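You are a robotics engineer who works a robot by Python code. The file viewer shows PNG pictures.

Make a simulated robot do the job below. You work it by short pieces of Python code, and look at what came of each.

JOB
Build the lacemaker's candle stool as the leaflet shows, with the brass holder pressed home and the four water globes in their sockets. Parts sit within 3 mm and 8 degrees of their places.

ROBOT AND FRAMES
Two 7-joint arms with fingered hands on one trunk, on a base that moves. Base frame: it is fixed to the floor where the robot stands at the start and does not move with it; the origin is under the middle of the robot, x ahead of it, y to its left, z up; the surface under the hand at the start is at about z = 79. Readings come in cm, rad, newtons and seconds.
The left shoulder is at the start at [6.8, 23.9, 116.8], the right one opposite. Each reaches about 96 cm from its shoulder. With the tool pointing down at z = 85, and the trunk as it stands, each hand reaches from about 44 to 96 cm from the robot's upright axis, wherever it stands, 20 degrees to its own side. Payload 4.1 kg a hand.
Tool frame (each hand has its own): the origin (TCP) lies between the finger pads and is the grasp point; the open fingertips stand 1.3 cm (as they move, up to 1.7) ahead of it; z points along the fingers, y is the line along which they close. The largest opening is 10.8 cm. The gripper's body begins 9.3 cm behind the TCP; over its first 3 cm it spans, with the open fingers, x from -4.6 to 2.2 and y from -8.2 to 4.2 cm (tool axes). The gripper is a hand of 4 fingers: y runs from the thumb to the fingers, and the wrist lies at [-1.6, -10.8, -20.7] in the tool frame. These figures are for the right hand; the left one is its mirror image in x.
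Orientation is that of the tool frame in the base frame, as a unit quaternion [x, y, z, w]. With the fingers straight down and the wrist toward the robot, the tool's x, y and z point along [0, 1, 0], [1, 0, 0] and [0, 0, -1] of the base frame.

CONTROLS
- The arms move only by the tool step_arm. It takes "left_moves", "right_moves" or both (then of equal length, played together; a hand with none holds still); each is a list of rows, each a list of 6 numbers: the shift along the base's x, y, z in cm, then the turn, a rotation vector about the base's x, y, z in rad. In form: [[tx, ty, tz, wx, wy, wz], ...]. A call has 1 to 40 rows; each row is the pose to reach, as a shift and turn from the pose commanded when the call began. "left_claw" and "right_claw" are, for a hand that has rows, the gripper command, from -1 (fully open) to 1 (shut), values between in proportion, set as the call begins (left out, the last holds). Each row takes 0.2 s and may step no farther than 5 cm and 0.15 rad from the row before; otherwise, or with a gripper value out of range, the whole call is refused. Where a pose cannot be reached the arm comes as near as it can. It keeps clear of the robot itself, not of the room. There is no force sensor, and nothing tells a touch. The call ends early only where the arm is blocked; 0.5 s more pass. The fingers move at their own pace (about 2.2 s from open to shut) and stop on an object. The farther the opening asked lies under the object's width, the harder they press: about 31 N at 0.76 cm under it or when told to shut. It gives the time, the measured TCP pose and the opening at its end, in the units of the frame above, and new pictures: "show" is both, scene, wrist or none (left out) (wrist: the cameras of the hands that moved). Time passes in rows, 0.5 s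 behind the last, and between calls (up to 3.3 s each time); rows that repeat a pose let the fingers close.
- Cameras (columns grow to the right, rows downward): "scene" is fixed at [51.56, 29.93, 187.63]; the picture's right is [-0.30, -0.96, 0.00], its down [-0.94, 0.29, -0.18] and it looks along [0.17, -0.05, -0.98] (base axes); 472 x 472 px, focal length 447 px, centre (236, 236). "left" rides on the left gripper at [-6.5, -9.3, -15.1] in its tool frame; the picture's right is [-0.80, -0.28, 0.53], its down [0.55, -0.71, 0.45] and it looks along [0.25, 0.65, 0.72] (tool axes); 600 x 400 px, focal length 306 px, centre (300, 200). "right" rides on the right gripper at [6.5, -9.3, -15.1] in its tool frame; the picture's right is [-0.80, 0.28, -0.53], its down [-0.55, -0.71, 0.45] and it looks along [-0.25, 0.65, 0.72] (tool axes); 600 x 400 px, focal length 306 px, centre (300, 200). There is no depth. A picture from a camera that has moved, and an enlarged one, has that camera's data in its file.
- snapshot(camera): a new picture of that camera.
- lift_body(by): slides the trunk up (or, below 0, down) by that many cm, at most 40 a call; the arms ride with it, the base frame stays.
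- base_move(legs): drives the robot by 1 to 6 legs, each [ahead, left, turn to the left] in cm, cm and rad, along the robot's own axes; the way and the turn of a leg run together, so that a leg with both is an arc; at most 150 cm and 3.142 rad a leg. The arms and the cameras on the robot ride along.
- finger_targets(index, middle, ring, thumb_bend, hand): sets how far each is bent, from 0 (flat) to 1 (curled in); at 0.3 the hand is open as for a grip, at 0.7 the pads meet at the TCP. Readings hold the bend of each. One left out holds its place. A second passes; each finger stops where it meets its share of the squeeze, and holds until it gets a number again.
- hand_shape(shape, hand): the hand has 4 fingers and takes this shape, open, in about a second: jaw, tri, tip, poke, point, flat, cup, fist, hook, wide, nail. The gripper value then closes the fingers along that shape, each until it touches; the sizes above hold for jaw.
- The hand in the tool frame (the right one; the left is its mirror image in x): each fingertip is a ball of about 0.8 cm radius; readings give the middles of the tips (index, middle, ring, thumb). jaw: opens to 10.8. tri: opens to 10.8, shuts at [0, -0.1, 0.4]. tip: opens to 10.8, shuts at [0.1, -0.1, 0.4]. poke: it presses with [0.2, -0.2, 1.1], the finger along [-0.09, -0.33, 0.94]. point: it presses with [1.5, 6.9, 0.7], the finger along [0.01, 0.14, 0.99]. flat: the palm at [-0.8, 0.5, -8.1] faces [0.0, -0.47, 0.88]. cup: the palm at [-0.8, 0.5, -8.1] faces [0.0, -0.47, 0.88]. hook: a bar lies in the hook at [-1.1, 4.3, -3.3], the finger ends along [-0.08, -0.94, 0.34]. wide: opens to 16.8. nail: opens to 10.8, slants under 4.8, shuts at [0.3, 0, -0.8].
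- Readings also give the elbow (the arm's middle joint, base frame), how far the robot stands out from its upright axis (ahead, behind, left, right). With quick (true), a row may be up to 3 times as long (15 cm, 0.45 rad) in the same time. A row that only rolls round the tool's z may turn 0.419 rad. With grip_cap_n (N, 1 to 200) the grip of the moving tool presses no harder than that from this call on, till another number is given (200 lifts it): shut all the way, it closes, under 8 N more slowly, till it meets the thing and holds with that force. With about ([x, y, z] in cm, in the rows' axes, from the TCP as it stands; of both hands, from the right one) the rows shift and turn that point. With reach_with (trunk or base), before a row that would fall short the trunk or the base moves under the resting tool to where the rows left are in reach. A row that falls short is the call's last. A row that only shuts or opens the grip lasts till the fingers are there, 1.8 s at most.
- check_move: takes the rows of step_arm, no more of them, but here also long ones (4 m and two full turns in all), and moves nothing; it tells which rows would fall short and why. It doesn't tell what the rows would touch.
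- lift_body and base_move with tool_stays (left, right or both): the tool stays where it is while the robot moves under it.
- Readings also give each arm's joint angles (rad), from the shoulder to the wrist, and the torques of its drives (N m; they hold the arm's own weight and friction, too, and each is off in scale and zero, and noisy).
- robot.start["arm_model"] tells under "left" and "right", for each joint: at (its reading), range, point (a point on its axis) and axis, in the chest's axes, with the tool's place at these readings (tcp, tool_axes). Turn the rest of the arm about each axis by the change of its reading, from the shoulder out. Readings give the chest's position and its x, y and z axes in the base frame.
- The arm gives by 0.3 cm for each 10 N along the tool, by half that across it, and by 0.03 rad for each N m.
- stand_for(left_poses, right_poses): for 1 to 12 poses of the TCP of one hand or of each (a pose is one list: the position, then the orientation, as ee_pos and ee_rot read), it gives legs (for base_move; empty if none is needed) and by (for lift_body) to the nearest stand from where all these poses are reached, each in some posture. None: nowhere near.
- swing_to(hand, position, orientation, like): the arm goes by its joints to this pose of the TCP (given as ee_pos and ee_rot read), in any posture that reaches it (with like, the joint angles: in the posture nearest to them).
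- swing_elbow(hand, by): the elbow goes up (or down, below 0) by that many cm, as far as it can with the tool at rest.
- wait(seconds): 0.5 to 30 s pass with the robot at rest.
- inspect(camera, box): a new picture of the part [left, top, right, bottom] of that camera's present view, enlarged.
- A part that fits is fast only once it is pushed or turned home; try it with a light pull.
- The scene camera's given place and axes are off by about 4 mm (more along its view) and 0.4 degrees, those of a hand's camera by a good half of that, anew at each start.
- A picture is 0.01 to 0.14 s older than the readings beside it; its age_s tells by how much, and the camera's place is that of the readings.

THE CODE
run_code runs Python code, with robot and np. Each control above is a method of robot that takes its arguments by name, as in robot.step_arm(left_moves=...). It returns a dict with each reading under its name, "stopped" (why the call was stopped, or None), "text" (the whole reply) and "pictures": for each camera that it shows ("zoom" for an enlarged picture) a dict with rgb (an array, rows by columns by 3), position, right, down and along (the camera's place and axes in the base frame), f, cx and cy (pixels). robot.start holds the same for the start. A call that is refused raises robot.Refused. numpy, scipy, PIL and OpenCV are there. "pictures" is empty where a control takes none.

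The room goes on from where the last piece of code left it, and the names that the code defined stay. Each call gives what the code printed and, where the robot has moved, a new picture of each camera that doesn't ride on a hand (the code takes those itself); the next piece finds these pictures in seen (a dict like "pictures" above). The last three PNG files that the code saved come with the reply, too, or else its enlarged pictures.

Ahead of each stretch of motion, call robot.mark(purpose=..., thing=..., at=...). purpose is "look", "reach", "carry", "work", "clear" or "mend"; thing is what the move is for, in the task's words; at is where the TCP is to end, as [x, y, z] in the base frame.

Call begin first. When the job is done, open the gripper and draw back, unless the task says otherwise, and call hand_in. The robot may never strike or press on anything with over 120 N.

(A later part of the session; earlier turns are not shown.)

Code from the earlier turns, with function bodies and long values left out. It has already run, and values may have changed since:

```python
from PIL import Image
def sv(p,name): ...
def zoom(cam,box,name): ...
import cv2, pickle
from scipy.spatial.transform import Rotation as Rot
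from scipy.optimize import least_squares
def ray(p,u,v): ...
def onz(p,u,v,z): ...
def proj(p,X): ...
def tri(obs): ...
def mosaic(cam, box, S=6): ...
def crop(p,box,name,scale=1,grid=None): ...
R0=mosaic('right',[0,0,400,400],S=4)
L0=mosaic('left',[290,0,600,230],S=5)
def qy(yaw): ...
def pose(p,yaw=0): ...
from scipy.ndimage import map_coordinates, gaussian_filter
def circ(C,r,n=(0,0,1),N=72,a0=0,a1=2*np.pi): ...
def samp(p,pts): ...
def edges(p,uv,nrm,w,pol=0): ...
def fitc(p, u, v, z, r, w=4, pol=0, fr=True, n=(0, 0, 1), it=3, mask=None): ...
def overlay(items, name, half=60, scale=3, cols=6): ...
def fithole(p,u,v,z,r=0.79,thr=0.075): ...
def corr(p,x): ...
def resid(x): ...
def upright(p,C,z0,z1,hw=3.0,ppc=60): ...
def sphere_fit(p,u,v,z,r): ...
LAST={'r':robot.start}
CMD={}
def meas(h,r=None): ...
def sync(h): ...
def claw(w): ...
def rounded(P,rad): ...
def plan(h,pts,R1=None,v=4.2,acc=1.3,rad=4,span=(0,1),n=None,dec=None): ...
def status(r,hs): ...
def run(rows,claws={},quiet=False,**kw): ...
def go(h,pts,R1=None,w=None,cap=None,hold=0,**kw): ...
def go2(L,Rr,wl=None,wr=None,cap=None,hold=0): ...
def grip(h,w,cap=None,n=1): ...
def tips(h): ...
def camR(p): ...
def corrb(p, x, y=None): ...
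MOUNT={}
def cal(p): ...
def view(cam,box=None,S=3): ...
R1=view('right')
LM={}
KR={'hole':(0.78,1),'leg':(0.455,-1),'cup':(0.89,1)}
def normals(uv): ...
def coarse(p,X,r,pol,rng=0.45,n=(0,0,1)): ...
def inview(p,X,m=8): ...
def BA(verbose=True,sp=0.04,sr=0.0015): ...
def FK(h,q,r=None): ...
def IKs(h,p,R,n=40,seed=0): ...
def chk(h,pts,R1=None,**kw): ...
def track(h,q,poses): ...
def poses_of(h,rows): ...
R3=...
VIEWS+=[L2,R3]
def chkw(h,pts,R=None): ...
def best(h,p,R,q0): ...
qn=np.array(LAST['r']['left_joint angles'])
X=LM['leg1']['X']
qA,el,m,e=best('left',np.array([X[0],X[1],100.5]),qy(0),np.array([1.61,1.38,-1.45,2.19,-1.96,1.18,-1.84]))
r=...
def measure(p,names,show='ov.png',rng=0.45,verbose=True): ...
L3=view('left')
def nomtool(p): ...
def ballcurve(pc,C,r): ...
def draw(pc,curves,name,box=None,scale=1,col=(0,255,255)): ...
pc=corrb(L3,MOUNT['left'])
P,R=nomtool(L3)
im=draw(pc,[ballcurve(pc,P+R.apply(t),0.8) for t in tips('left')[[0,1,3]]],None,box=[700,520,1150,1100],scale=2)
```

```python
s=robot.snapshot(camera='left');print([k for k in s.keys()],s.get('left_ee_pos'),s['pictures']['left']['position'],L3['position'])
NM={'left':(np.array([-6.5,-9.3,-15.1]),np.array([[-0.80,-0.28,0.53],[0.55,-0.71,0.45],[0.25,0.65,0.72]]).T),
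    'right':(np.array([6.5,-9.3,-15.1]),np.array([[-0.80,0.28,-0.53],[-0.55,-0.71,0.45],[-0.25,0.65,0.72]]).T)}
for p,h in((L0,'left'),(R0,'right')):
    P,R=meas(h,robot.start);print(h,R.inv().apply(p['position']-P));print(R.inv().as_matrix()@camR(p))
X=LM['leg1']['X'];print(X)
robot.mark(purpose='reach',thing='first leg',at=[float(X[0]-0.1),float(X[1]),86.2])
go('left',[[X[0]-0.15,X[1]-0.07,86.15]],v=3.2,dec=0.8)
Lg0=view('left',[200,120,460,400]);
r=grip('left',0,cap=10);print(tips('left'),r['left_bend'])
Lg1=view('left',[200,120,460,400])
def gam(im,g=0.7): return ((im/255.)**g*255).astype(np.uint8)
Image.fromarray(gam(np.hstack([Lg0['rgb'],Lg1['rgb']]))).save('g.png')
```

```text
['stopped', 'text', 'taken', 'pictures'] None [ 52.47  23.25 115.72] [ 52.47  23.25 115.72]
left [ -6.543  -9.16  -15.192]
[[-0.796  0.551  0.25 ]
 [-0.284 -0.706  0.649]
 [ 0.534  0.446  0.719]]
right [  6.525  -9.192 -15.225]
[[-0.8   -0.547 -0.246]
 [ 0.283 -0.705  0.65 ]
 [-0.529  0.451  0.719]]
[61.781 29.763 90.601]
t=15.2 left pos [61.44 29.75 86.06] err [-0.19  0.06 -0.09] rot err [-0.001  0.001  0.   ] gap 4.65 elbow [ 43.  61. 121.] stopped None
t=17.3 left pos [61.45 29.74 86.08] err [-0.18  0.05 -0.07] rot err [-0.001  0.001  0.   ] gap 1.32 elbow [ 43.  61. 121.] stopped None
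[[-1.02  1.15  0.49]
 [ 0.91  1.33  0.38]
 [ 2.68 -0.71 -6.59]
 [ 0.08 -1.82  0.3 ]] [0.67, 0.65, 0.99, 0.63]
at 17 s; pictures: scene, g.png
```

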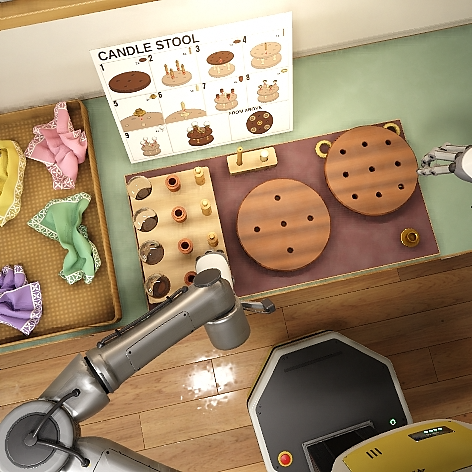

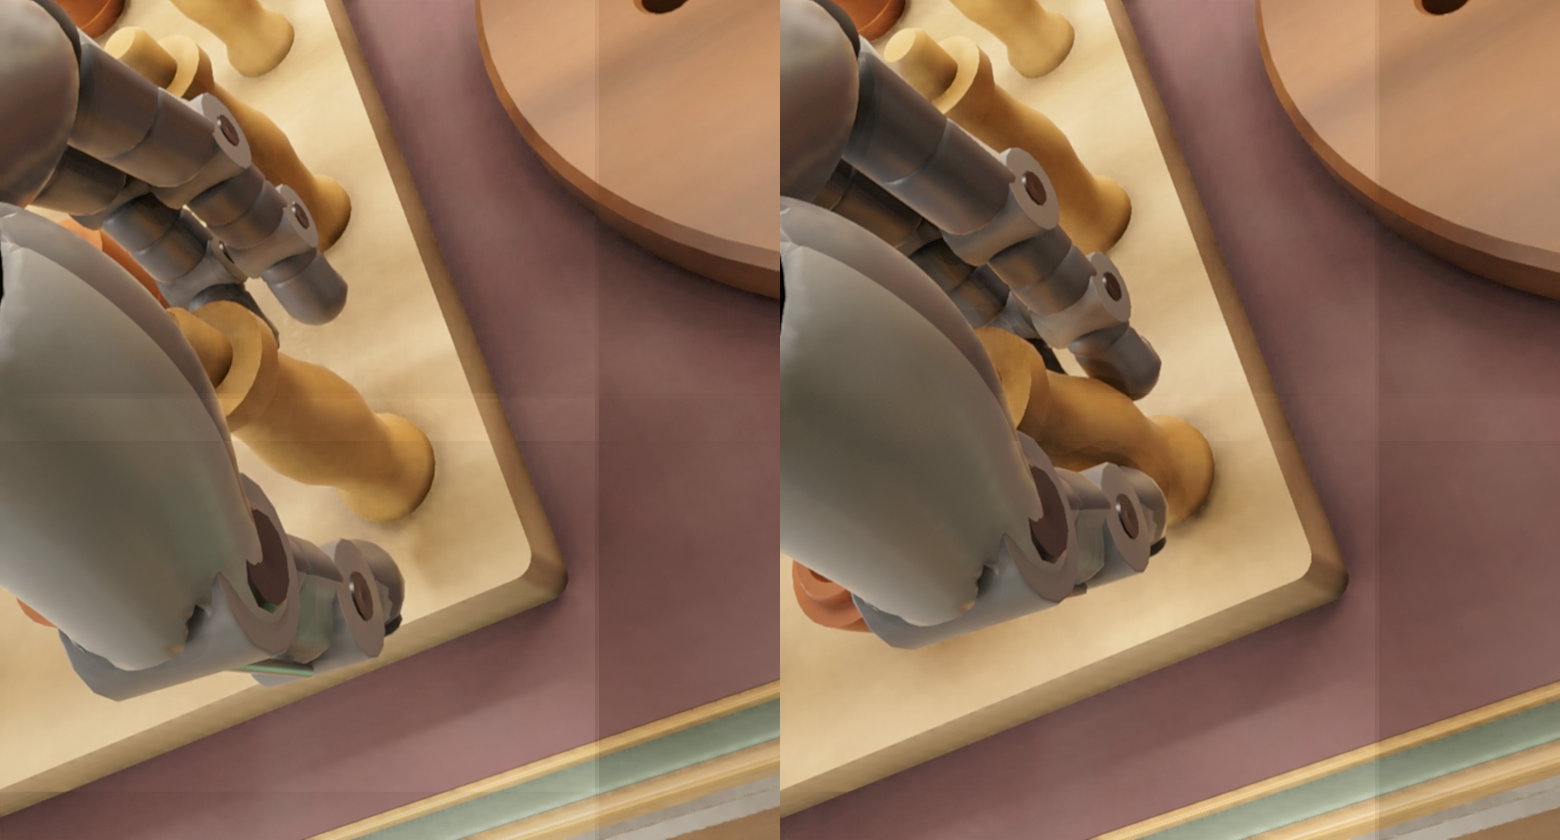

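```python
from scipy.spatial import cKDTree
def dense(prof,ds=0.04):
    prof=np.array(prof,float);out=[]
    for a,b in zip(prof[:-1],prof[1:]):
        n=max(int(np.linalg.norm(b-a)/ds),1)
        for t in np.arange(n)/n: out.append(a+(b-a)*t)
    out.append(prof[-1]);return np.array(out)
def axisR(t): return Rot.from_rotvec([-t[1],t[0],0]).as_matrix()   # t = lean of the axis toward +x, +y
def contour(pc,prof,B,Rm,step=5):
    D=dense(prof);th=np.linspace(0,2*np.pi,180,endpoint=False)
    Pm=np.stack([D[:,0,None]*np.cos(th),D[:,0,None]*np.sin(th),D[:,1,None]+0*th],-1)
    uv=proj(pc,Pm@Rm.T+B);lo=uv.reshape(-1,2).min(0)-4;hi=uv.reshape(-1,2).max(0)+4;k=3
    m=np.zeros((int((hi[1]-lo[1])*k)+1,int((hi[0]-lo[0])*k)+1),np.uint8)
    for c in uv: cv2.fillConvexPoly(m,np.round((c-lo)*k*16).astype(np.int32),255,8,4)
    C=max(cv2.findContours(m,cv2.RETR_EXTERNAL,cv2.CHAIN_APPROX_NONE)[0],key=len)[:,0].astype(float)/k+lo
    Cs=gaussian_filter(C,(5,0),mode='wrap');tg=np.roll(Cs,-2,0)-np.roll(Cs,2,0);nr=np.stack([tg[:,1],-tg[:,0]],1);nr/=np.linalg.norm(nr,axis=1)[:,None]+1e-9
    q=np.round((Cs+1.5*nr-lo)*k).astype(int)
    if (m[q[:,1].clip(0,m.shape[0]-1),q[:,0].clip(0,m.shape[1]-1)]>0).mean()>0.5: nr=-nr
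    Cs,nr=Cs[::step*k],nr[::step*k];U=uv.reshape(-1,2);T=cKDTree(U);_,ii=T.query(Cs,k=12)
    j=ii[np.arange(len(ii)),(U[ii]*nr[:,None]).sum(-1).argmax(1)]
    return Pm.reshape(-1,3)[j],nr
def is_wood(c): return (c[...,0]>c[...,2]*1.7)&(c[...,0]>45)
def revfit(pcs,prof,B,t=(0,0),w=7,it=5,inside=is_wood,prior=None,zr=None,show=None,rings=(),verbose=True,gmin=7):
    x=np.r_[np.array(B,float),t];x0=x.copy();sig=np.array(prior if prior is not None else [2,2,2,0.3,0.3])
    for pc in pcs: samp(pc,np.zeros((1,2)))
    for i in range(it):
        data=[]
        for pc in pcs:
            Rm=axisR(x[3:]);M,nr=contour(pc,prof,x[:3],Rm)
            for (rr,zz) in rings:
                Mr=circ([0,0,zz],rr,N=48);M=np.vstack([M,Mr]);nr=np.vstack([nr,normals(proj(pc,Mr@Rm.T+x[:3]))])
            uv=proj(pc,M@Rm.T+x[:3]);H,W=pc['rgb'].shape[:2]
            e,G=edges(pc,uv,nr,max(w*0.62**i,2.0))
            ok=(uv[:,0]>4)&(uv[:,1]>4)&(uv[:,0]<W-4)&(uv[:,1]<H-4)
            if inside is not None: ok&=inside(samp(pc,e-3*nr))
            if zr is not None: ok&=(M[:,2]>=zr[0])&(M[:,2]<=zr[1])
            if 'mask' in pc: ok&=pc['mask'](uv)
            Wt=np.clip((G-gmin*0.4)/gmin,0,1)*ok;data.append((pc,M,nr,e,Wt))
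        def f(x):
            Rm=axisR(x[3:]);return np.concatenate([Wt*((proj(pc,M@Rm.T+x[:3])-e)*nr).sum(1) for pc,M,nr,e,Wt in data])
        def g(x):
            r=f(x);s=max(2.0*0.6**i,0.6);return np.r_[np.sign(r)*s*np.sqrt(np.log1p((r/s)**2)),(x-x0)/sig]
        res=least_squares(g,x,x_scale=[1,1,1,0.2,0.2]);x=res.x
    r=f(x);Wall=np.concatenate([d[4] for d in data]);cov=np.linalg.inv(res.jac.T@res.jac)
    if verbose: print('B',np.round(x[:3],2),'lean deg',np.round(np.degrees(x[3:]),1),'n',int((Wall>0.5).sum()),'med res %.2f'%np.median(np.abs(r[Wall>0.5])),'sd',np.round(np.sqrt(np.diag(cov))*[1,1,1,57,57],2))
    if show:
        tiles=[]
        for pc,M,nr,e,Wt in data:
            P3=M@axisR(x[3:]).T+x[:3];uv=proj(pc,P3);c=(uv.min(0)+uv.max(0))/2;hf=(uv.max(0)-uv.min(0)).max()/2*1.35+10;sc=300/hf
            im=gam(cv2.warpAffine(pc['rgb'],np.array([[sc,0,300-c[0]*sc+0.5*sc-0.5],[0,sc,300-c[1]*sc+0.5*sc-0.5]]),(600,600),flags=cv2.INTER_CUBIC),0.8)
            for q,ww in zip((uv-c)*sc+299.5,Wt): cv2.circle(im,(int(round(q[0])),int(round(q[1]))),1,(0,255,255) if ww>0.5 else (255,0,255),-1)
            tiles.append(im)
        Image.fromarray(np.hstack(tiles)).save(show)
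    return x,data
LEG=[(0.45,-1.3),(0.6,-1.15),(0.6,0),(1.2,0),(1.2,0.45),(0.82,1.2),(0.92,2.2),(1.14,3.1),(1.14,4.1),(0.92,5.0),(0.82,5.9),(1.2,6.65),(1.2,7.1),(0.6,7.1),(0.6,8.25),(0.45,8.4)]
cs=[cal(p) for p in(L0,R0,R1)]
for nm in('leg2',):
    x,data=revfit(cs,LEG[3:],LM[nm]['X']-[0,0,8.4],show='fit.png',inside=None,w=4)
    print(LM[nm]['X'])
    Rm=axisR(x[3:]);A=[]
    for pc,M,nr,e,Wt in data:
        sc=pc['f']/((x[:3]-pc['position'])@pc['along']);A+=list(zip(M[:,2],np.hypot(M[:,0],M[:,1]),((e-proj(pc,M@Rm.T+x[:3]))*nr).sum(1)/sc,Wt))
    A=np.array(A);A=A[A[:,3]>0.5]
    for z in np.arange(0,8.5,0.35):
        k=(np.abs(A[:,0]-z)<0.18)
        if k.any(): print('%.2f r %.2f d %.3f n %d'%(z,np.median(A[k,1]),np.median(A[k,2]),k.sum()))
```

```text
B [69.57 29.08 82.22] lean deg [-0.5 -0.4] n 345 med res 0.48 sd [0.01 0.01 0.01 0.07 0.06]
[69.535 29.051 90.603]
0.00 r 1.20 d -0.017 n 73
0.35 r 1.20 d 0.003 n 28
0.70 r 1.09 d -0.001 n 5
1.40 r 0.86 d 0.036 n 1
1.75 r 0.88 d 0.018 n 8
2.10 r 0.90 d 0.011 n 6
2.45 r 0.99 d 0.004 n 6
2.80 r 1.06 d -0.004 n 6
3.15 r 1.14 d -0.009 n 22
3.50 r 1.14 d -0.004 n 10
3.85 r 1.14 d 0.007 n 9
4.20 r 1.14 d -0.020 n 22
4.55 r 1.03 d -0.018 n 8
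4.90 r 0.95 d -0.007 n 5
5.25 r 0.89 d 0.012 n 8
5.60 r 0.86 d 0.005 n 5
6.30 r 1.07 d -0.004 n 6
6.65 r 1.20 d -0.009 n 29
7.00 r 1.20 d -0.008 n 50
8.05 r 0.60 d 0.004 n 4
8.40 r 0.60 d -0.008 n 38
at 17 s; pictures: fit.png
```

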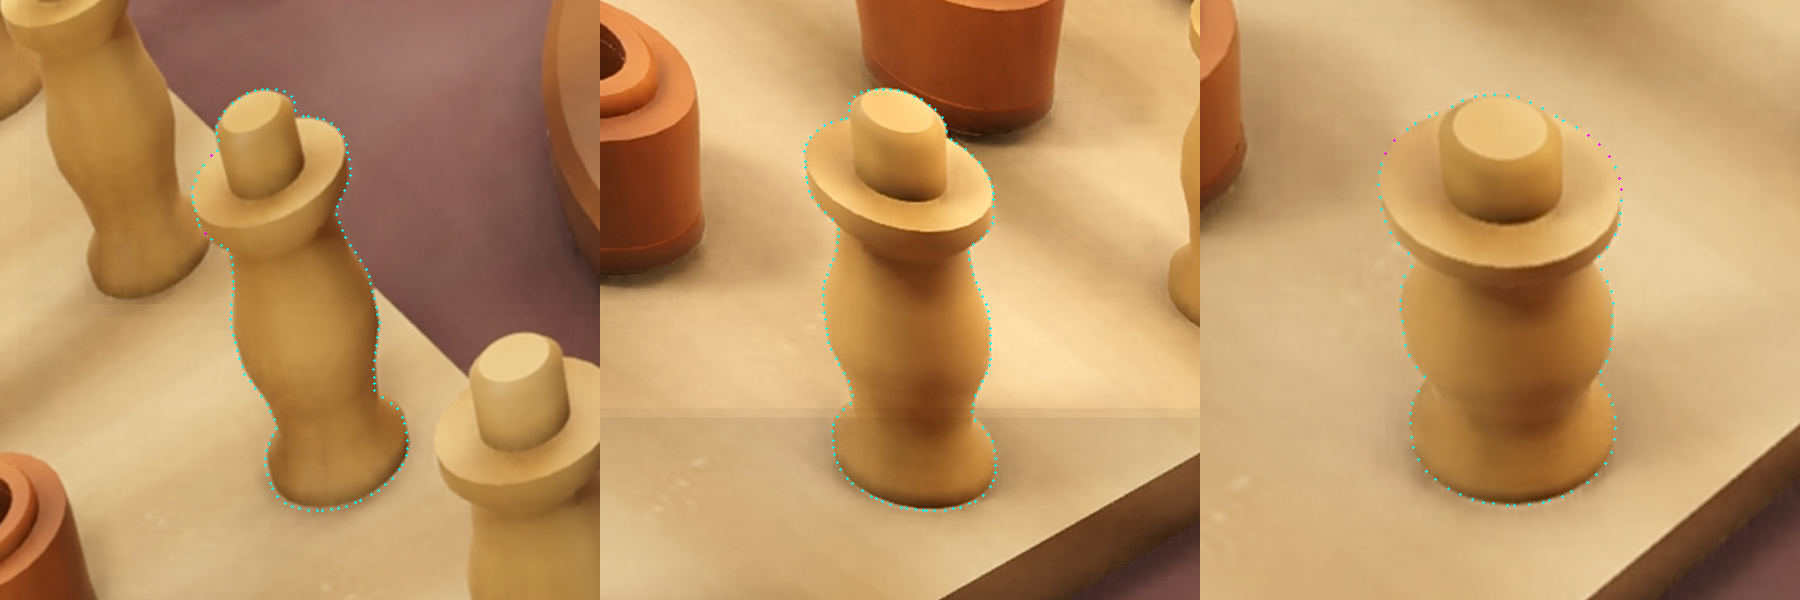

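```python
LEG=[(0.45,-1.3),(0.6,-1.15),(0.6,0),(1.19,0),(1.2,0.45),(0.84,1.2),(0.92,2.2),(1.13,3.1),(1.15,3.6),(1.13,4.07),(0.91,5.0),(0.84,5.85),(1.195,6.6),(1.195,7.05),(0.6,7.05),(0.6,8.19),(0.45,8.34)]
B0=LM['leg1']['X']-[0,0,8.34]
x0,_=revfit([cal(Lg0)],LEG[3:],B0,show='fit0.png',prior=[1,1,0.03,0.01,0.01],w=9)
x1,_=revfit([cal(Lg1)],LEG[3:],x0[:3],t=(-0.07,0),show='fit1.png',prior=[0.2,0.2,0.1,0.2,0.2],w=9)
print(B0,Lg0['position'],Lg1['position'])
```

```text
B [61.81 29.75 82.26] lean deg [-0.4 -0.3] n 108 med res 0.25 sd [0.01 0.01 0.02 0.13 0.09]
B [61.78 29.76 82.29] lean deg [-3.3  2.3] n 73 med res 0.23 sd [0.03 0.02 0.07 0.23 0.15]
[61.781 29.763 82.261] [ 52.28  23.18 101.19] [ 52.29  23.17 101.2 ]
at 17 s; pictures: fit0.png, fit1.png
```

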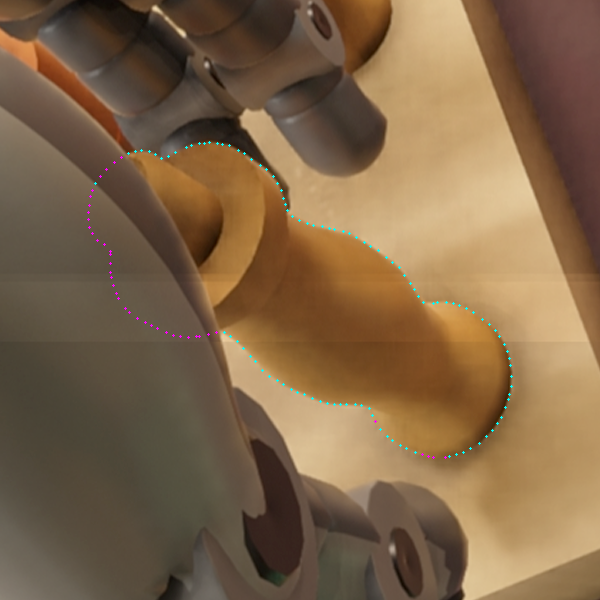

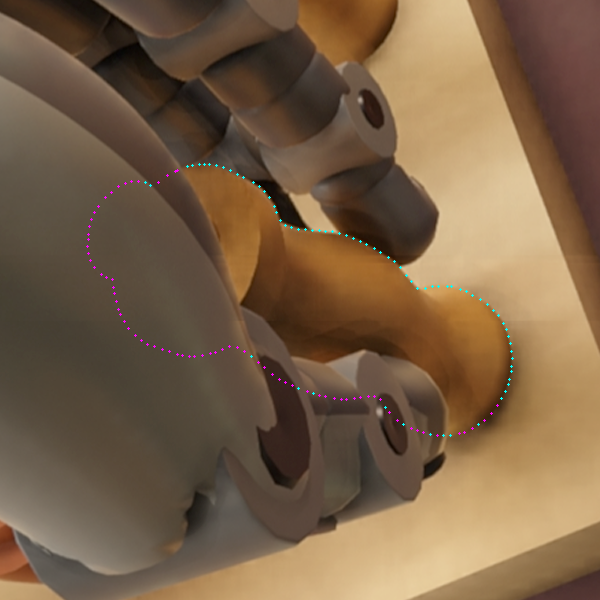

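```python
H=LM['bfar']['X'];print(H)
lean=x1[3:]-x0[3:]
Rc_=Rot.from_matrix(axisR(lean)).inv()*qy(0)
p=CMD['left'][0]
robot.mark(purpose='carry',thing='first leg to the far hole of the base',at=[float(H[0]),float(H[1]),86.0])
pts=[p+[-0.15,0.13,4.2],[66,19,90.5],[H[0]-0.1,H[1]-0.15,89.6],[H[0]-0.1,H[1]-0.15,88.6]]
print(chk('left',pts,Rc_,rad=[2.2,5,2],span=(0.3,0.9)))
go('left',pts,Rc_,rad=[2.2,5,2],span=(0.3,0.9),acc=0.8)
print(tips('left'))
Lh=view('left');Rh=view('right',[40,0,280,200],S=6);sv(Lh,'Lh.png');sv(Rh,'Rh.png')
```

```text
[75.405 10.962 82.121]
every row is in reach
t=20.2 left pos [75.24 10.65 88.57] err [-0.07 -0.16 -0.03] rot err [ 0.001 -0.002  0.003] gap 1.21 elbow [ 55.  42. 120.] stopped None
[[-0.99  1.01  0.49]
 [ 1.    1.37  0.37]
 [ 2.69 -0.34 -7.1 ]
 [ 0.08 -1.82  0.3 ]]
at 20 s; pictures: scene, Lh.png, Rh.png
```

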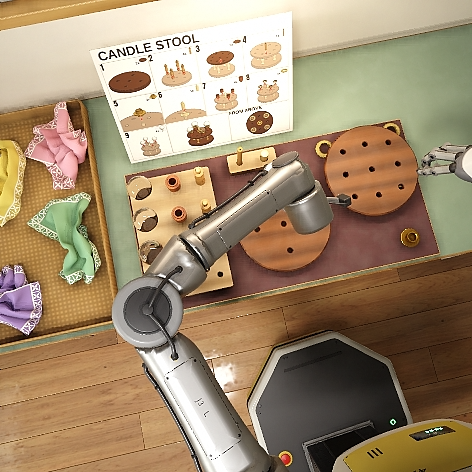

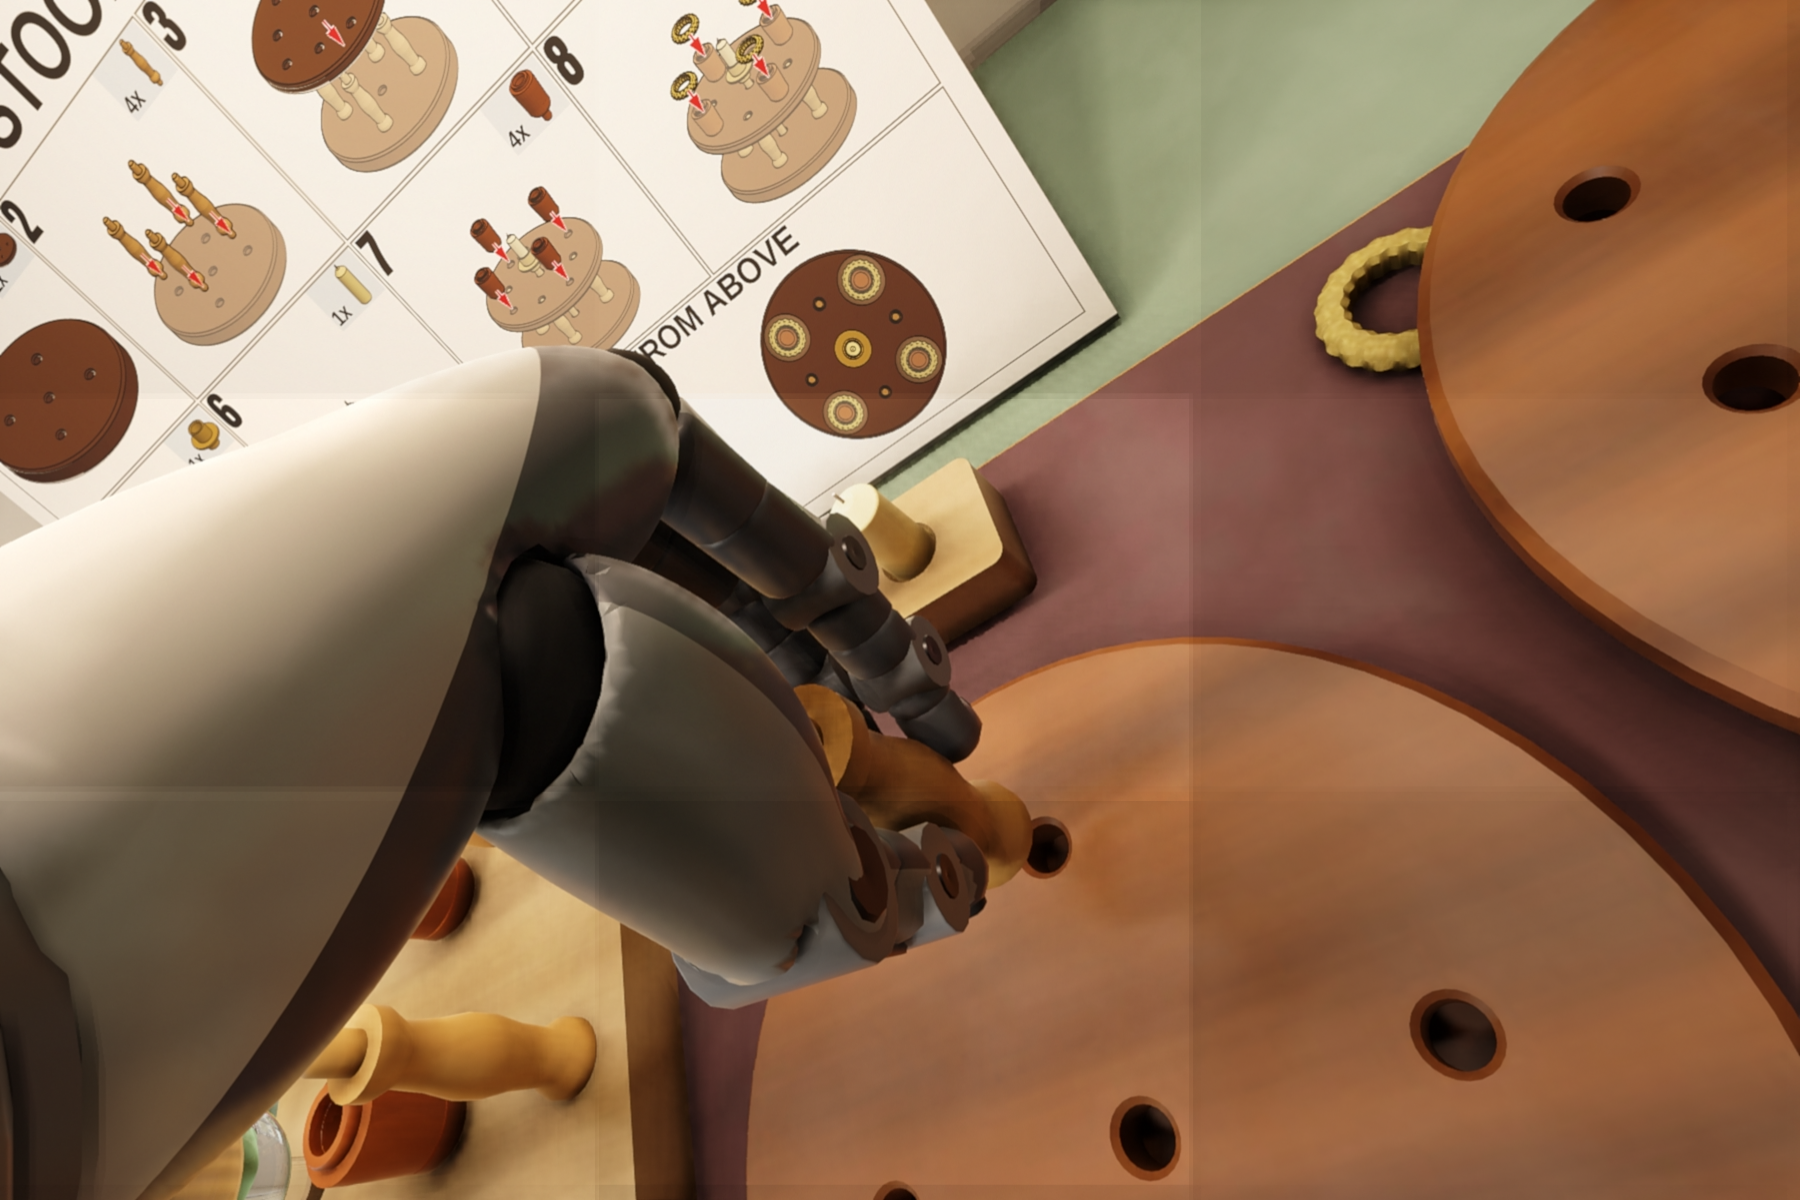

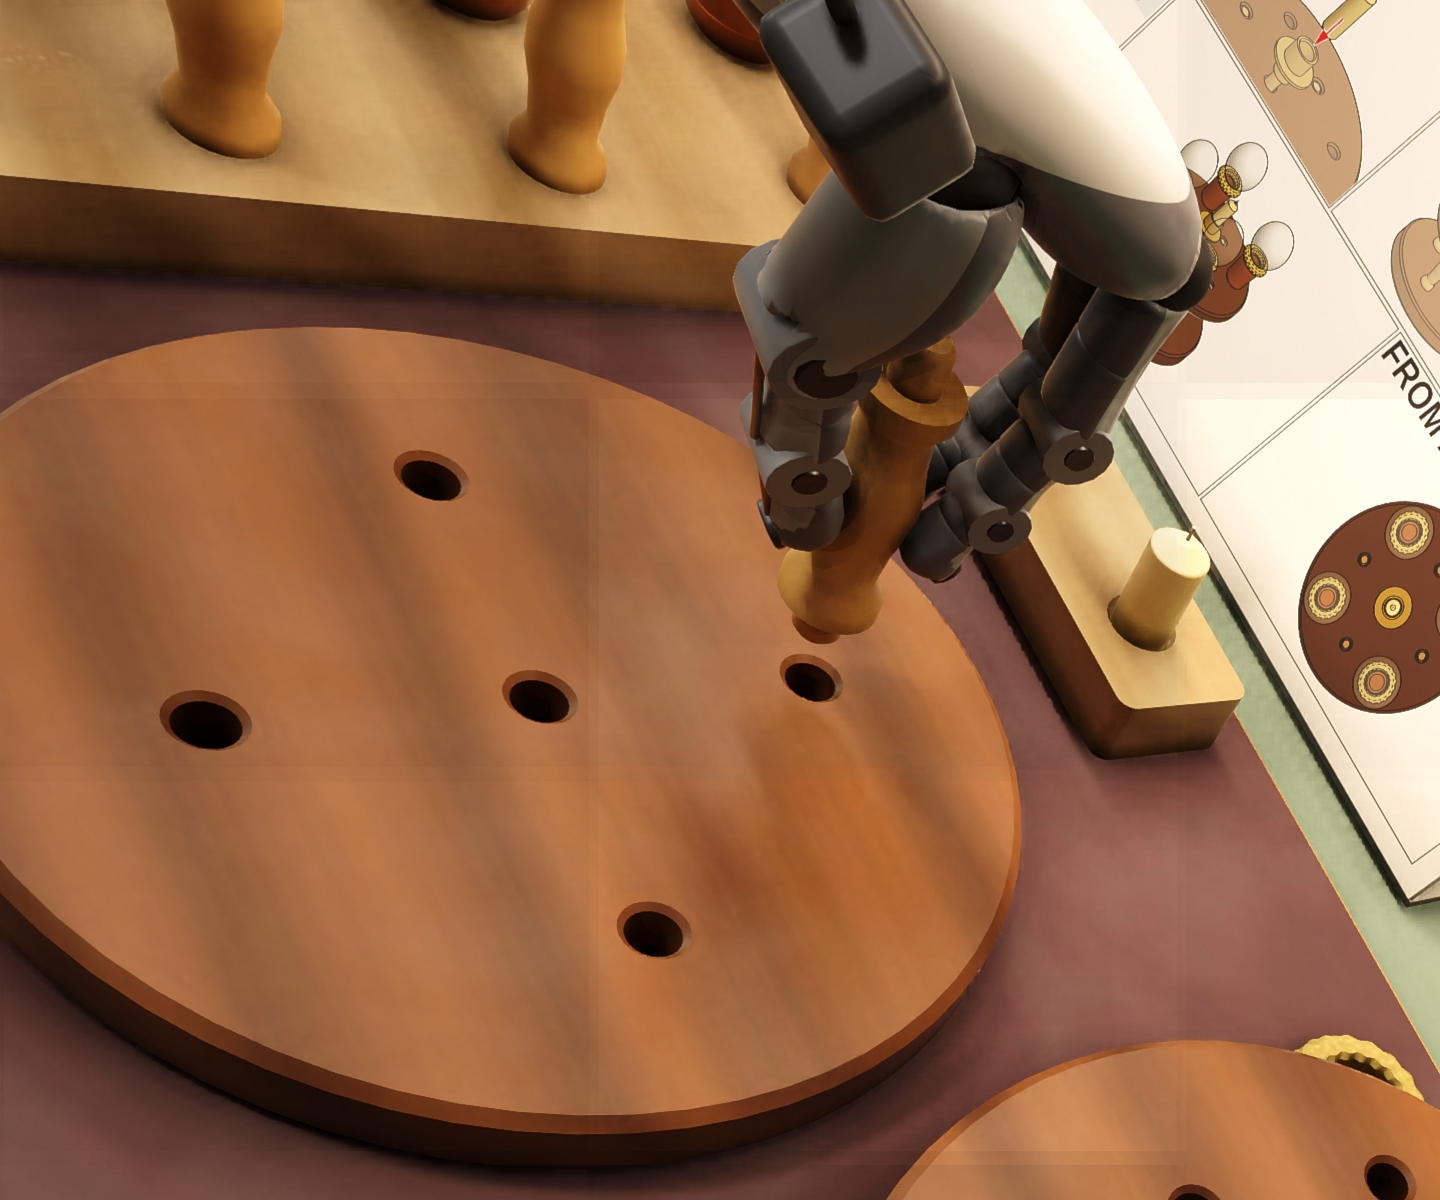

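```python
def locate(p,names=None,show=None,sp=0.15,sr=0.002,verbose=True):
    p.pop('jit',None);o=measure(p,names or list(LM),show,verbose=verbose)
    if not o: return cal(p)
    X=np.array([LM[k]['X'] for k in o]);uv=np.array(list(o.values()));lite={k:p[k] for k in('position','right','down','along','f','cx','cy','piv') if k in p}
    res=least_squares(lambda y:np.r_[((proj(corrb(lite,MOUNT[p['cam']],y),X)-uv)/0.35).ravel(),y[:3]/sp,y[3:]/sr],np.zeros(6),loss='soft_l1',x_scale=[1,1,1,.02,.02,.02])
    p['jit']=res.x
    if verbose: print('  jit',np.round(res.x*[1,1,1,57.3,57.3,57.3],2),'rms px %.2f'%(np.sqrt(np.mean(res.fun[:-6]**2))*0.35))
    return cal(p)
GONE={'leg1':LM['leg1']}
def names(): return [k for k in LM if k not in GONE]
lc=locate(Lh,names(),'ov1.png');rc=locate(Rh,names(),None)
VIEWS+=[Lh,Rh];BA(sp=0.08,verbose=False);lc,rc=cal(Lh),cal(Rh)
H=LM['bfar']['X'];print(H,Lh['jit'],Rh['jit'])
Bg,e=tri([(lc,990,833),(rc,830,600)]);print(Bg,e)
x,_=revfit([lc,rc],LEG,Bg,show='fit.png',w=10,it=6)
```

```text
left bc(-0.01,-0.02) bright(-0.01,-0.03) tFL(0.03,-0.04) | rejected ['bfar', 'leg3', 'cup3', 'leg4', 'cup4']
  jit [ 0.01  0.03 -0.03  0.01  0.   -0.05] rms px 0.08
right bc(-0.07,-0.17) bfar(-0.07,-0.15) bright(-0.07,-0.18) bnear(-0.09,-0.17) bleft(-0.08,-0.16) | rejected []
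  jit [ 0.07  0.2  -0.05  0.02  0.01 -0.06] rms px 0.18
[75.464 10.898 82.097] [ 0.016 -0.003 -0.019  0.     0.    -0.001] [ 0.03   0.115 -0.028  0.     0.    -0.001]
[75.237 10.964 85.006] [0.013616689954817513, 0.013616689954814257]
B [75.22 11.07 85.07] lean deg [-0.  -1.8] n 171 med res 0.27 sd [0.01 0.01 0.02 0.09 0.08]
at 20 s; pictures: ov1.png, fit.png
```

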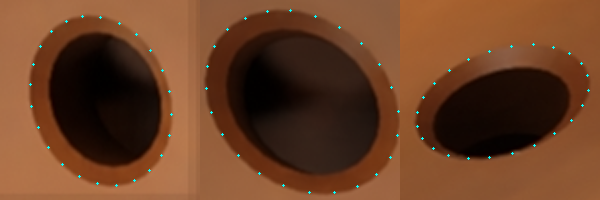

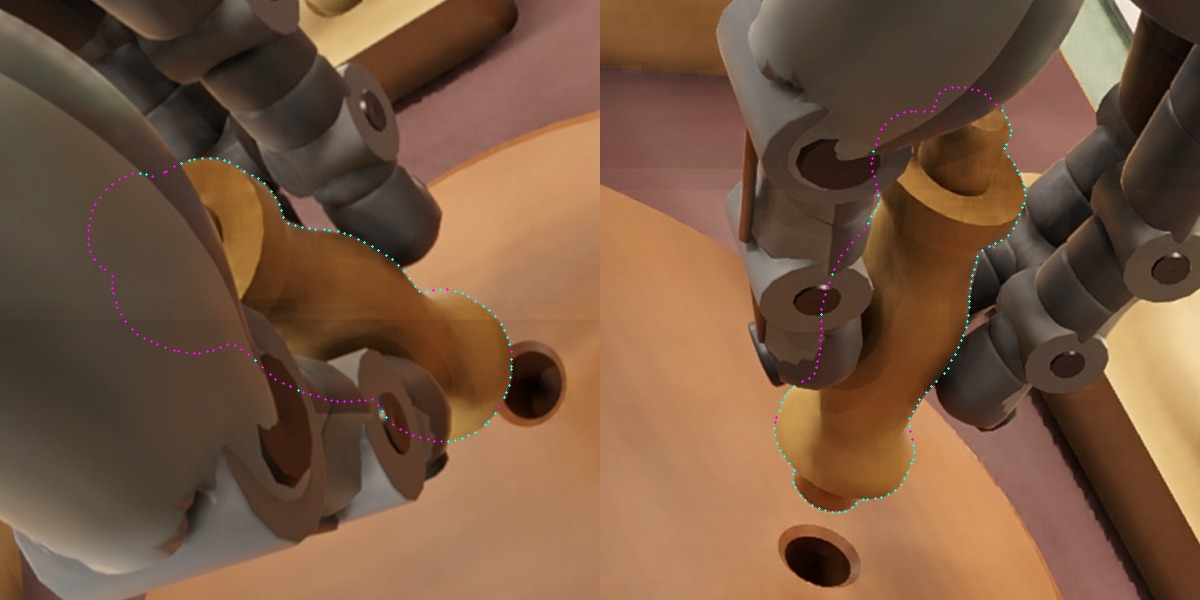

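```python
def truetcp(h,p):
    return meas(h)[0]+(p['jit'][:3] if 'jit' in p else 0)
def align(h,x,goal,tcp,lean_goal=(0,0)):
    Rc=Rot.from_matrix(axisR(lean_goal)@axisR(x[3:]).T)
    new=np.array(goal)+Rc.apply(tcp-x[:3]);return CMD[h][0]+(new-tcp),Rc*CMD[h][1]
def insert(h,Pn,Rn,pre,v=0.7,first=2,**kw):
    # go to 'pre' cm over the end pose, then straight down
    p0,R0_=CMD[h];rv=(Rn*R0_.inv()).as_rotvec();a=Pn+[0,0,pre];rows=[]
    for k in range(1,first+1): rows.append(list(map(float,(a-p0)*k/first))+list(map(float,rv*k/first)))
    n=int(np.ceil(pre/v))
    for k in range(1,n+1): rows.append(list(map(float,a+(Pn-a)*k/n-p0))+list(map(float,rv)))
    return run({h:rows},**kw)
Pn,Rn=align('left',x,H+[0,0,0.05],truetcp('left',Lh));print(Pn-CMD['left'][0])
insert('left',Pn,Rn,1.9,v=0.45)
print(tips('left'))
Lh=view('left');Rh=view('right',[40,0,280,200],S=6)
lc=locate(Lh,[k for k in names() if k!='bfar']);rc=locate(Rh,[k for k in names() if k!='bfar'])
x,_=revfit([lc,rc],LEG[3:],H,show='fit.png',w=10,it=6);print(H)
```

```text
[ 0.245 -0.066 -2.913]
t=22.1 left pos [75.62 10.87 85.74] err [0.07 0.12 0.05] rot err [ 0.003 -0.004  0.002] gap 1.26 elbow [ 55.  42. 118.] stopped None
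[[-0.99  1.01  0.49]
 [ 1.    1.37  0.37]
 [ 2.69 -0.34 -7.1 ]
 [ 0.08 -1.82  0.3 ]]
left bright(-0.08,0.00) | rejected ['leg3', 'cup3', 'leg4', 'cup4', 'tFL']
  jit [ 0.08 -0.    0.   -0.   -0.    0.  ] rms px 0.00
right bc(-0.04,-0.10) bright(-0.03,-0.10) bnear(-0.05,-0.10) bleft(-0.05,-0.09) | rejected []
  jit [ 0.03  0.11 -0.05  0.04  0.   -0.05] rms px 0.05
B [75.49 10.9  82.12] lean deg [0.6 0.1] n 162 med res 0.32 sd [0.01 0.01 0.02 0.1  0.1 ]
[75.464 10.898 82.097]
at 22 s; pictures: scene, fit.png
```

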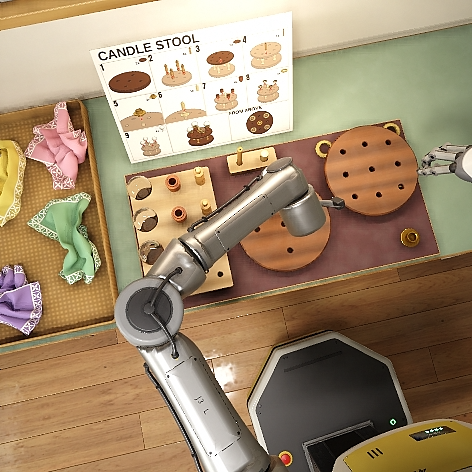

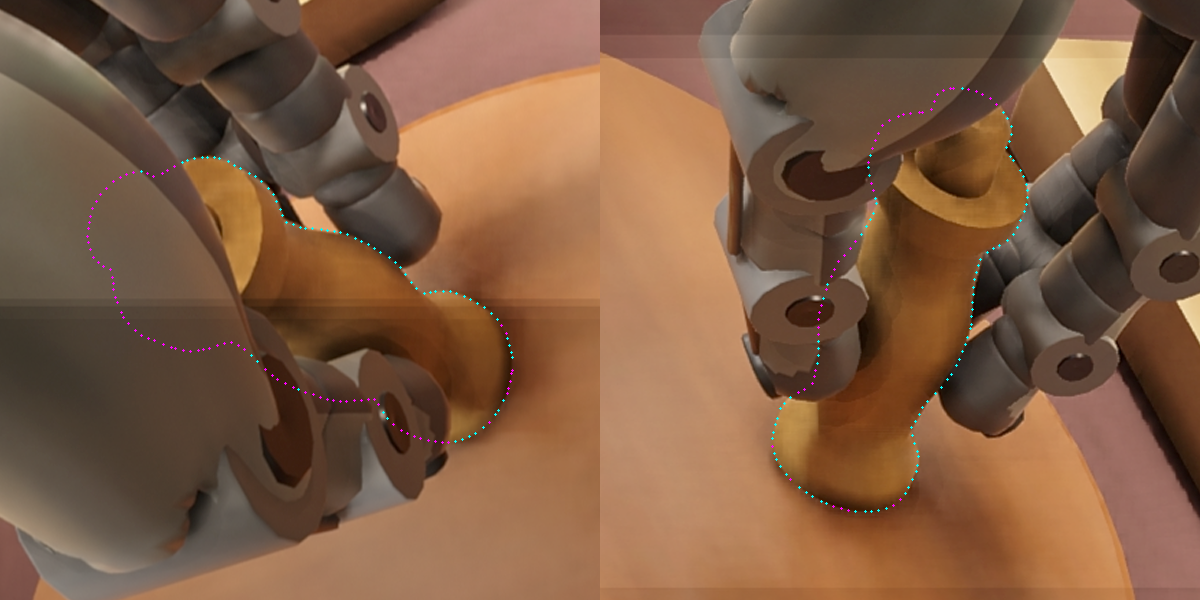

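```python
def incam(pc,X): return camR(pc).T@(np.array(X)-pc['position'])
def fromcam(pc,c): return pc['position']+camR(pc)@c
belly=x[:3]+axisR(x[3:])@[0,0,3.6];CN=incam(lc,belly)
P,R=meas('left');off=R.inv().apply(belly-truetcp('left',Lh));print('belly in tool',off)
def release_to(h,w,pts,R1=None,wait=2,**kw):
    rows=[[0.]*6]*wait+plan(h,pts,R1,**kw)
    t=robot.check_move(**{h+'_moves':rows})['text']
    if 'every row' not in t: print(t);raise RuntimeError('reach')
    return run({h:rows},{h:claw(w)})
X=LM['leg2']['X'];p=CMD['left'][0]
G=np.array([X[0],X[1],X[2]-8.34+3.6])-qy(0).apply(off);print(G)
robot.mark(purpose='reach',thing='second leg',at=list(map(float,G)))
release_to('left',4.8,[[p[0],p[1],95],[G[0],G[1],95],G],qy(0),rad=3.2,span=(0.25,0.7),dec=0.8)
def pregrasp(h,prof,Bz,Bxy,zc,CN,box=[200,120,460,400],inside=is_wood,show='fit0.png'):
    v=view(h,box);pc=cal(v)
    x,_=revfit([pc],prof,[Bxy[0],Bxy[1],Bz],show=show,prior=[1,1,0.06,0.004,0.004],w=10,inside=inside)
    d=x[:3]+[0,0,zc]-fromcam(pc,CN);print('grasp error',np.round(d,2));return d,x,v
d,x0,v=pregrasp('left',LEG[3:],X[2]-8.34,X,3.6,CN)
```

```text
belly in tool [ 0.035 -0.168  0.031]
[69.764 28.97  85.87 ]
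t=26.7 left pos [69.76 28.97 85.74] err [-0.   -0.   -0.13] rot err [0.001 0.001 0.   ] gap 4.68 elbow [ 45.  58. 119.] stopped None
B [69.57 29.12 82.2 ] lean deg [-0.1 -0.3] n 97 med res 0.27 sd [0.01 0.01 0.03 0.14 0.09]
grasp error [-0.08 -0.15 -0.04]
at 27 s; pictures: scene, fit0.png
```

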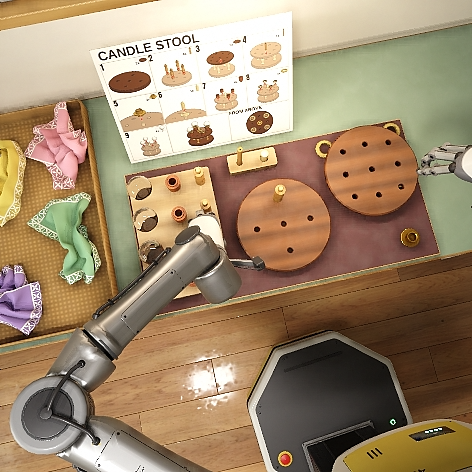

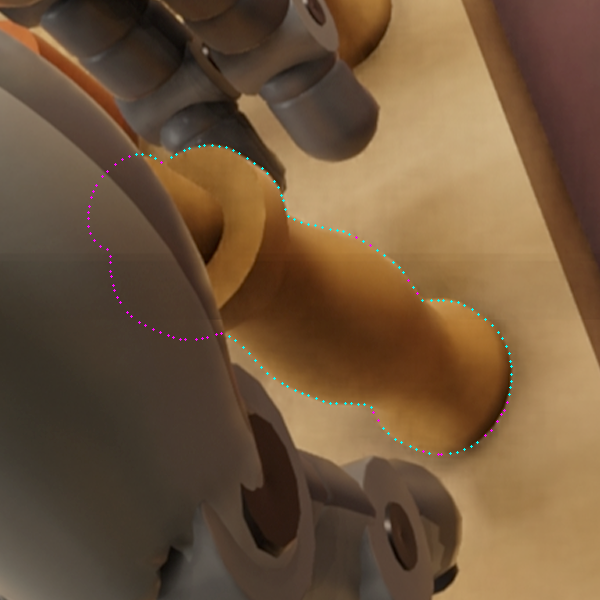

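```python
GONE['bfar']=1;GONE['leg2']=1
v=view('left');pc=locate(v,names())
x0,_=revfit([pc],LEG[3:],X-[0,0,8.34],prior=[1,1,0.03,0.004,0.004],w=10);print(X)
d=x0[:3]+[0,0,3.6]-fromcam(pc,CN);print(d)
def close_with(h,d,cap,n=2):
    rows=[list(map(float,np.array(d)*k/n))+[0.,0.,0.] for k in range(1,n+1)]+[list(map(float,d))+[0.,0.,0.]]*6
    r=run({h:rows},{h:1.0},grip_cap_n=cap);print(tips(h).tolist());return r
close_with('left',[d[0],d[1],d[2]+0.15],10)
v=view('left');pc=locate(v,names())
x1,_=revfit([pc],LEG[3:],x0[:3],show='fit1.png',prior=[0.2,0.2,0.05,0.2,0.2],w=9)
```

```text
left bleft(-0.06,0.10) | rejected ['cup2', 'leg3', 'cup3', 'leg4', 'cup4']
  jit [ 0.04 -0.09  0.04 -0.01 -0.    0.  ] rms px 0.01
B [69.62 29.03 82.23] lean deg [-0.1 -0.3] n 100 med res 0.27 sd [0.01 0.01 0.02 0.12 0.09]
[69.596 29.005 90.579]
[-0.074 -0.152 -0.044]
t=28.8 left pos [69.61 28.88 85.93] err [-0.08  0.06 -0.05] rot err [0.001 0.001 0.   ] gap 1.54 elbow [ 45.  58. 119.] stopped None
[[-0.94, 1.33, 0.38], [0.91, 1.56, 0.52], [2.74, -0.71, -6.53], [-0.01, -1.74, 0.3]]
left bleft(-0.06,0.07) leg3(-0.03,0.11) | rejected ['cup2', 'cup3', 'leg4', 'cup4']
  jit [ 0.09 -0.08 -0.04  0.02  0.   -0.02] rms px 0.02
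B [69.7  29.01 82.24] lean deg [3.  1.1] n 81 med res 0.22 sd [0.02 0.01 0.04 0.21 0.12]
at 29 s; pictures: scene, fit1.png
```

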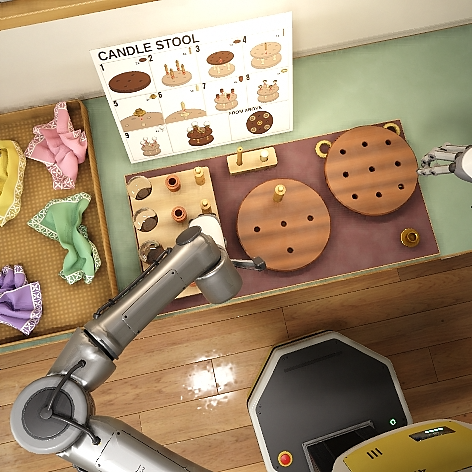

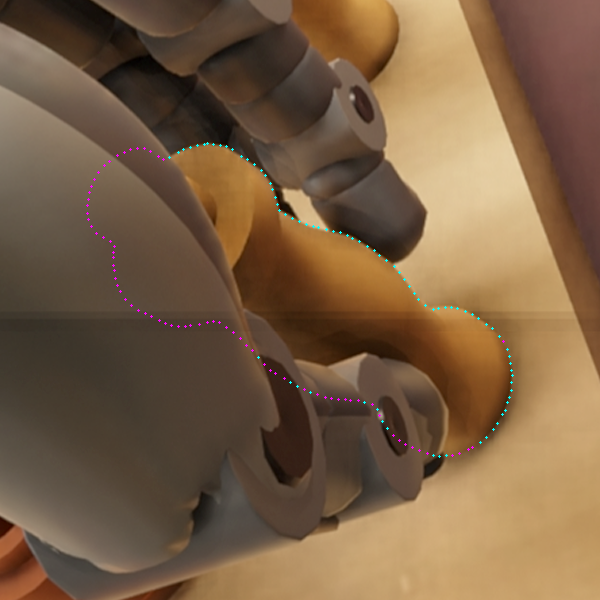

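```python
def carry(h,x,v,goal,lift,via=(),top=None,yaw=0,rad=None,**kw):
    # x: fitted pose of the held part in view v; goal: where its origin is to hover
    Pn,Rn=align(h,x,goal,truetcp(h,v))
    if yaw:
        Ry=Rot.from_rotvec([0,0,yaw]);Pn=np.array(goal)+Ry.apply(Pn-goal);Rn=Ry*Rn
    p=CMD[h][0];ax=axisR(x[3:])[:,2];top=top if top is not None else Pn[2]+1.5
    pts=[p+ax*lift]+[np.array(q,float) for q in via]+[[Pn[0],Pn[1],top],Pn]
    rad=rad or [max(lift-2.0,1.0)]+[5]*len(via)+[max(top-Pn[2],0.5)]
    kw=dict(dict(span=(0.3,0.9),acc=0.8),**kw)
    t=chk(h,pts,Rn,rad=rad,**kw)
    if 'every row' not in t: print(t);raise RuntimeError('reach')
    r=go(h,pts,Rn,rad=rad,**kw);print(tips(h).tolist());return r
def both(prof,Bg,skip=(),obox=[40,0,280,200],h='left',o='right',show='fit.png',w=10,**kw):
    global Lh,Rh
    Lh=view(h);Rh=view(o,obox,S=6 if (obox[2]-obox[0])<=300 else 4);nm=[k for k in names() if k not in skip]
    lc=locate(Lh,nm);rc=locate(Rh,nm)
    x,_=revfit([lc,rc],prof,Bg,show=show,w=w,it=6,**kw);return x
H=LM['bright']['X']
robot.mark(purpose='carry',thing='second leg to the right hole of the base',at=[float(H[0]),float(H[1]),85.8])
carry('left',x1,v,H+[0,0,2.2],4.2)
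x=both(LEG,H+[0,0,2.2],skip=['bright']);print(H)
```

```text
t=31.7 left pos [68.02  4.75 87.96] err [-0.06  0.08 -0.05] rot err [-0.001 -0.    -0.   ] gap 1.48 elbow [ 56.  38. 118.] stopped None
[[-0.94, 1.33, 0.38], [1.03, 1.52, 0.44], [2.8, -0.39, -7.12], [-0.01, -1.74, 0.3]]
left bleft(-0.11,0.08) tc(-0.15,-0.06) tleft(-0.14,-0.05) tFL(-0.12,-0.05) tNL(-0.16,-0.05) | rejected ['bc', 'leg3', 'cup3', 'leg4', 'cup4', 'tfar']
  jit [ 0.18  0.04 -0.07 -0.13  0.01  0.03] rms px 0.15
right bnear(-0.05,-0.10) bleft(-0.05,-0.09) | rejected ['bc']
  jit [ 0.04  0.11 -0.   -0.01  0.02 -0.05] rms px 0.06
B [68.27  4.89 84.5 ] lean deg [-0.7 -1. ] n 189 med res 0.41 sd [0.01 0.01 0.02 0.07 0.06]
[68.287  4.932 82.089]
at 32 s; pictures: scene, fit.png
```

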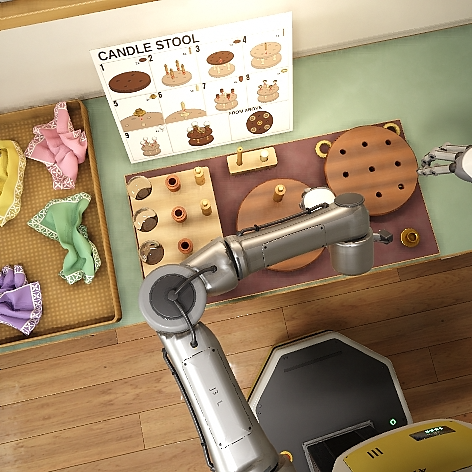

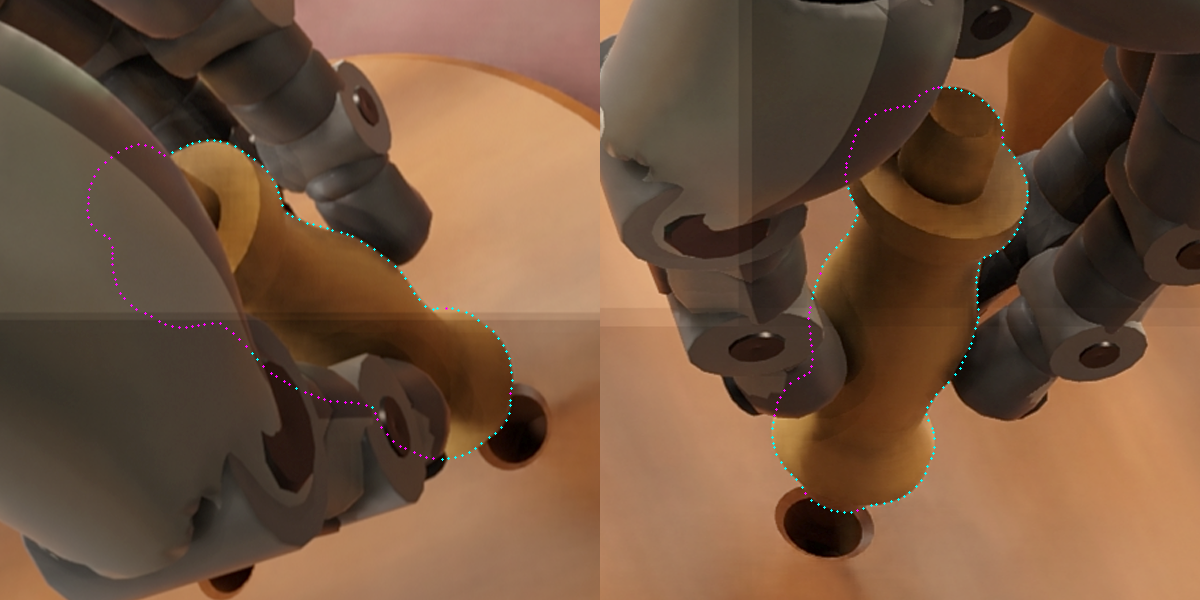

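```python
Pn,Rn=align('left',x,H+[0,0,0.05],truetcp('left',Lh));print(Pn-CMD['left'][0])
insert('left',Pn,Rn,1.7,v=0.45,first=1)
x=both(LEG[3:],H,skip=['bright']);print(H)
```

```text
[ 0.055  0.102 -2.362]
t=33.2 left pos [68.16  4.73 85.72] err [ 0.02 -0.04  0.07] rot err [-0.    -0.001 -0.   ] gap 1.47 elbow [ 56.  38. 116.] stopped None
left bleft(-0.03,0.05) tleft(-0.09,0.03) tNL(-0.10,0.05) | rejected ['bc', 'leg3', 'cup3', 'leg4', 'cup4', 'tc', 'tfar', 'tFL']
  jit [ 0.07 -0.05  0.   -0.02  0.06  0.13] rms px 0.10
right  | rejected ['bc', 'bnear', 'bleft']
B [68.38  4.94 81.99] lean deg [-0.2 -1.5] n 159 med res 0.49 sd [0.01 0.01 0.02 0.1  0.1 ]
[68.287  4.932 82.089]
at 33 s; pictures: scene, fit.png
```

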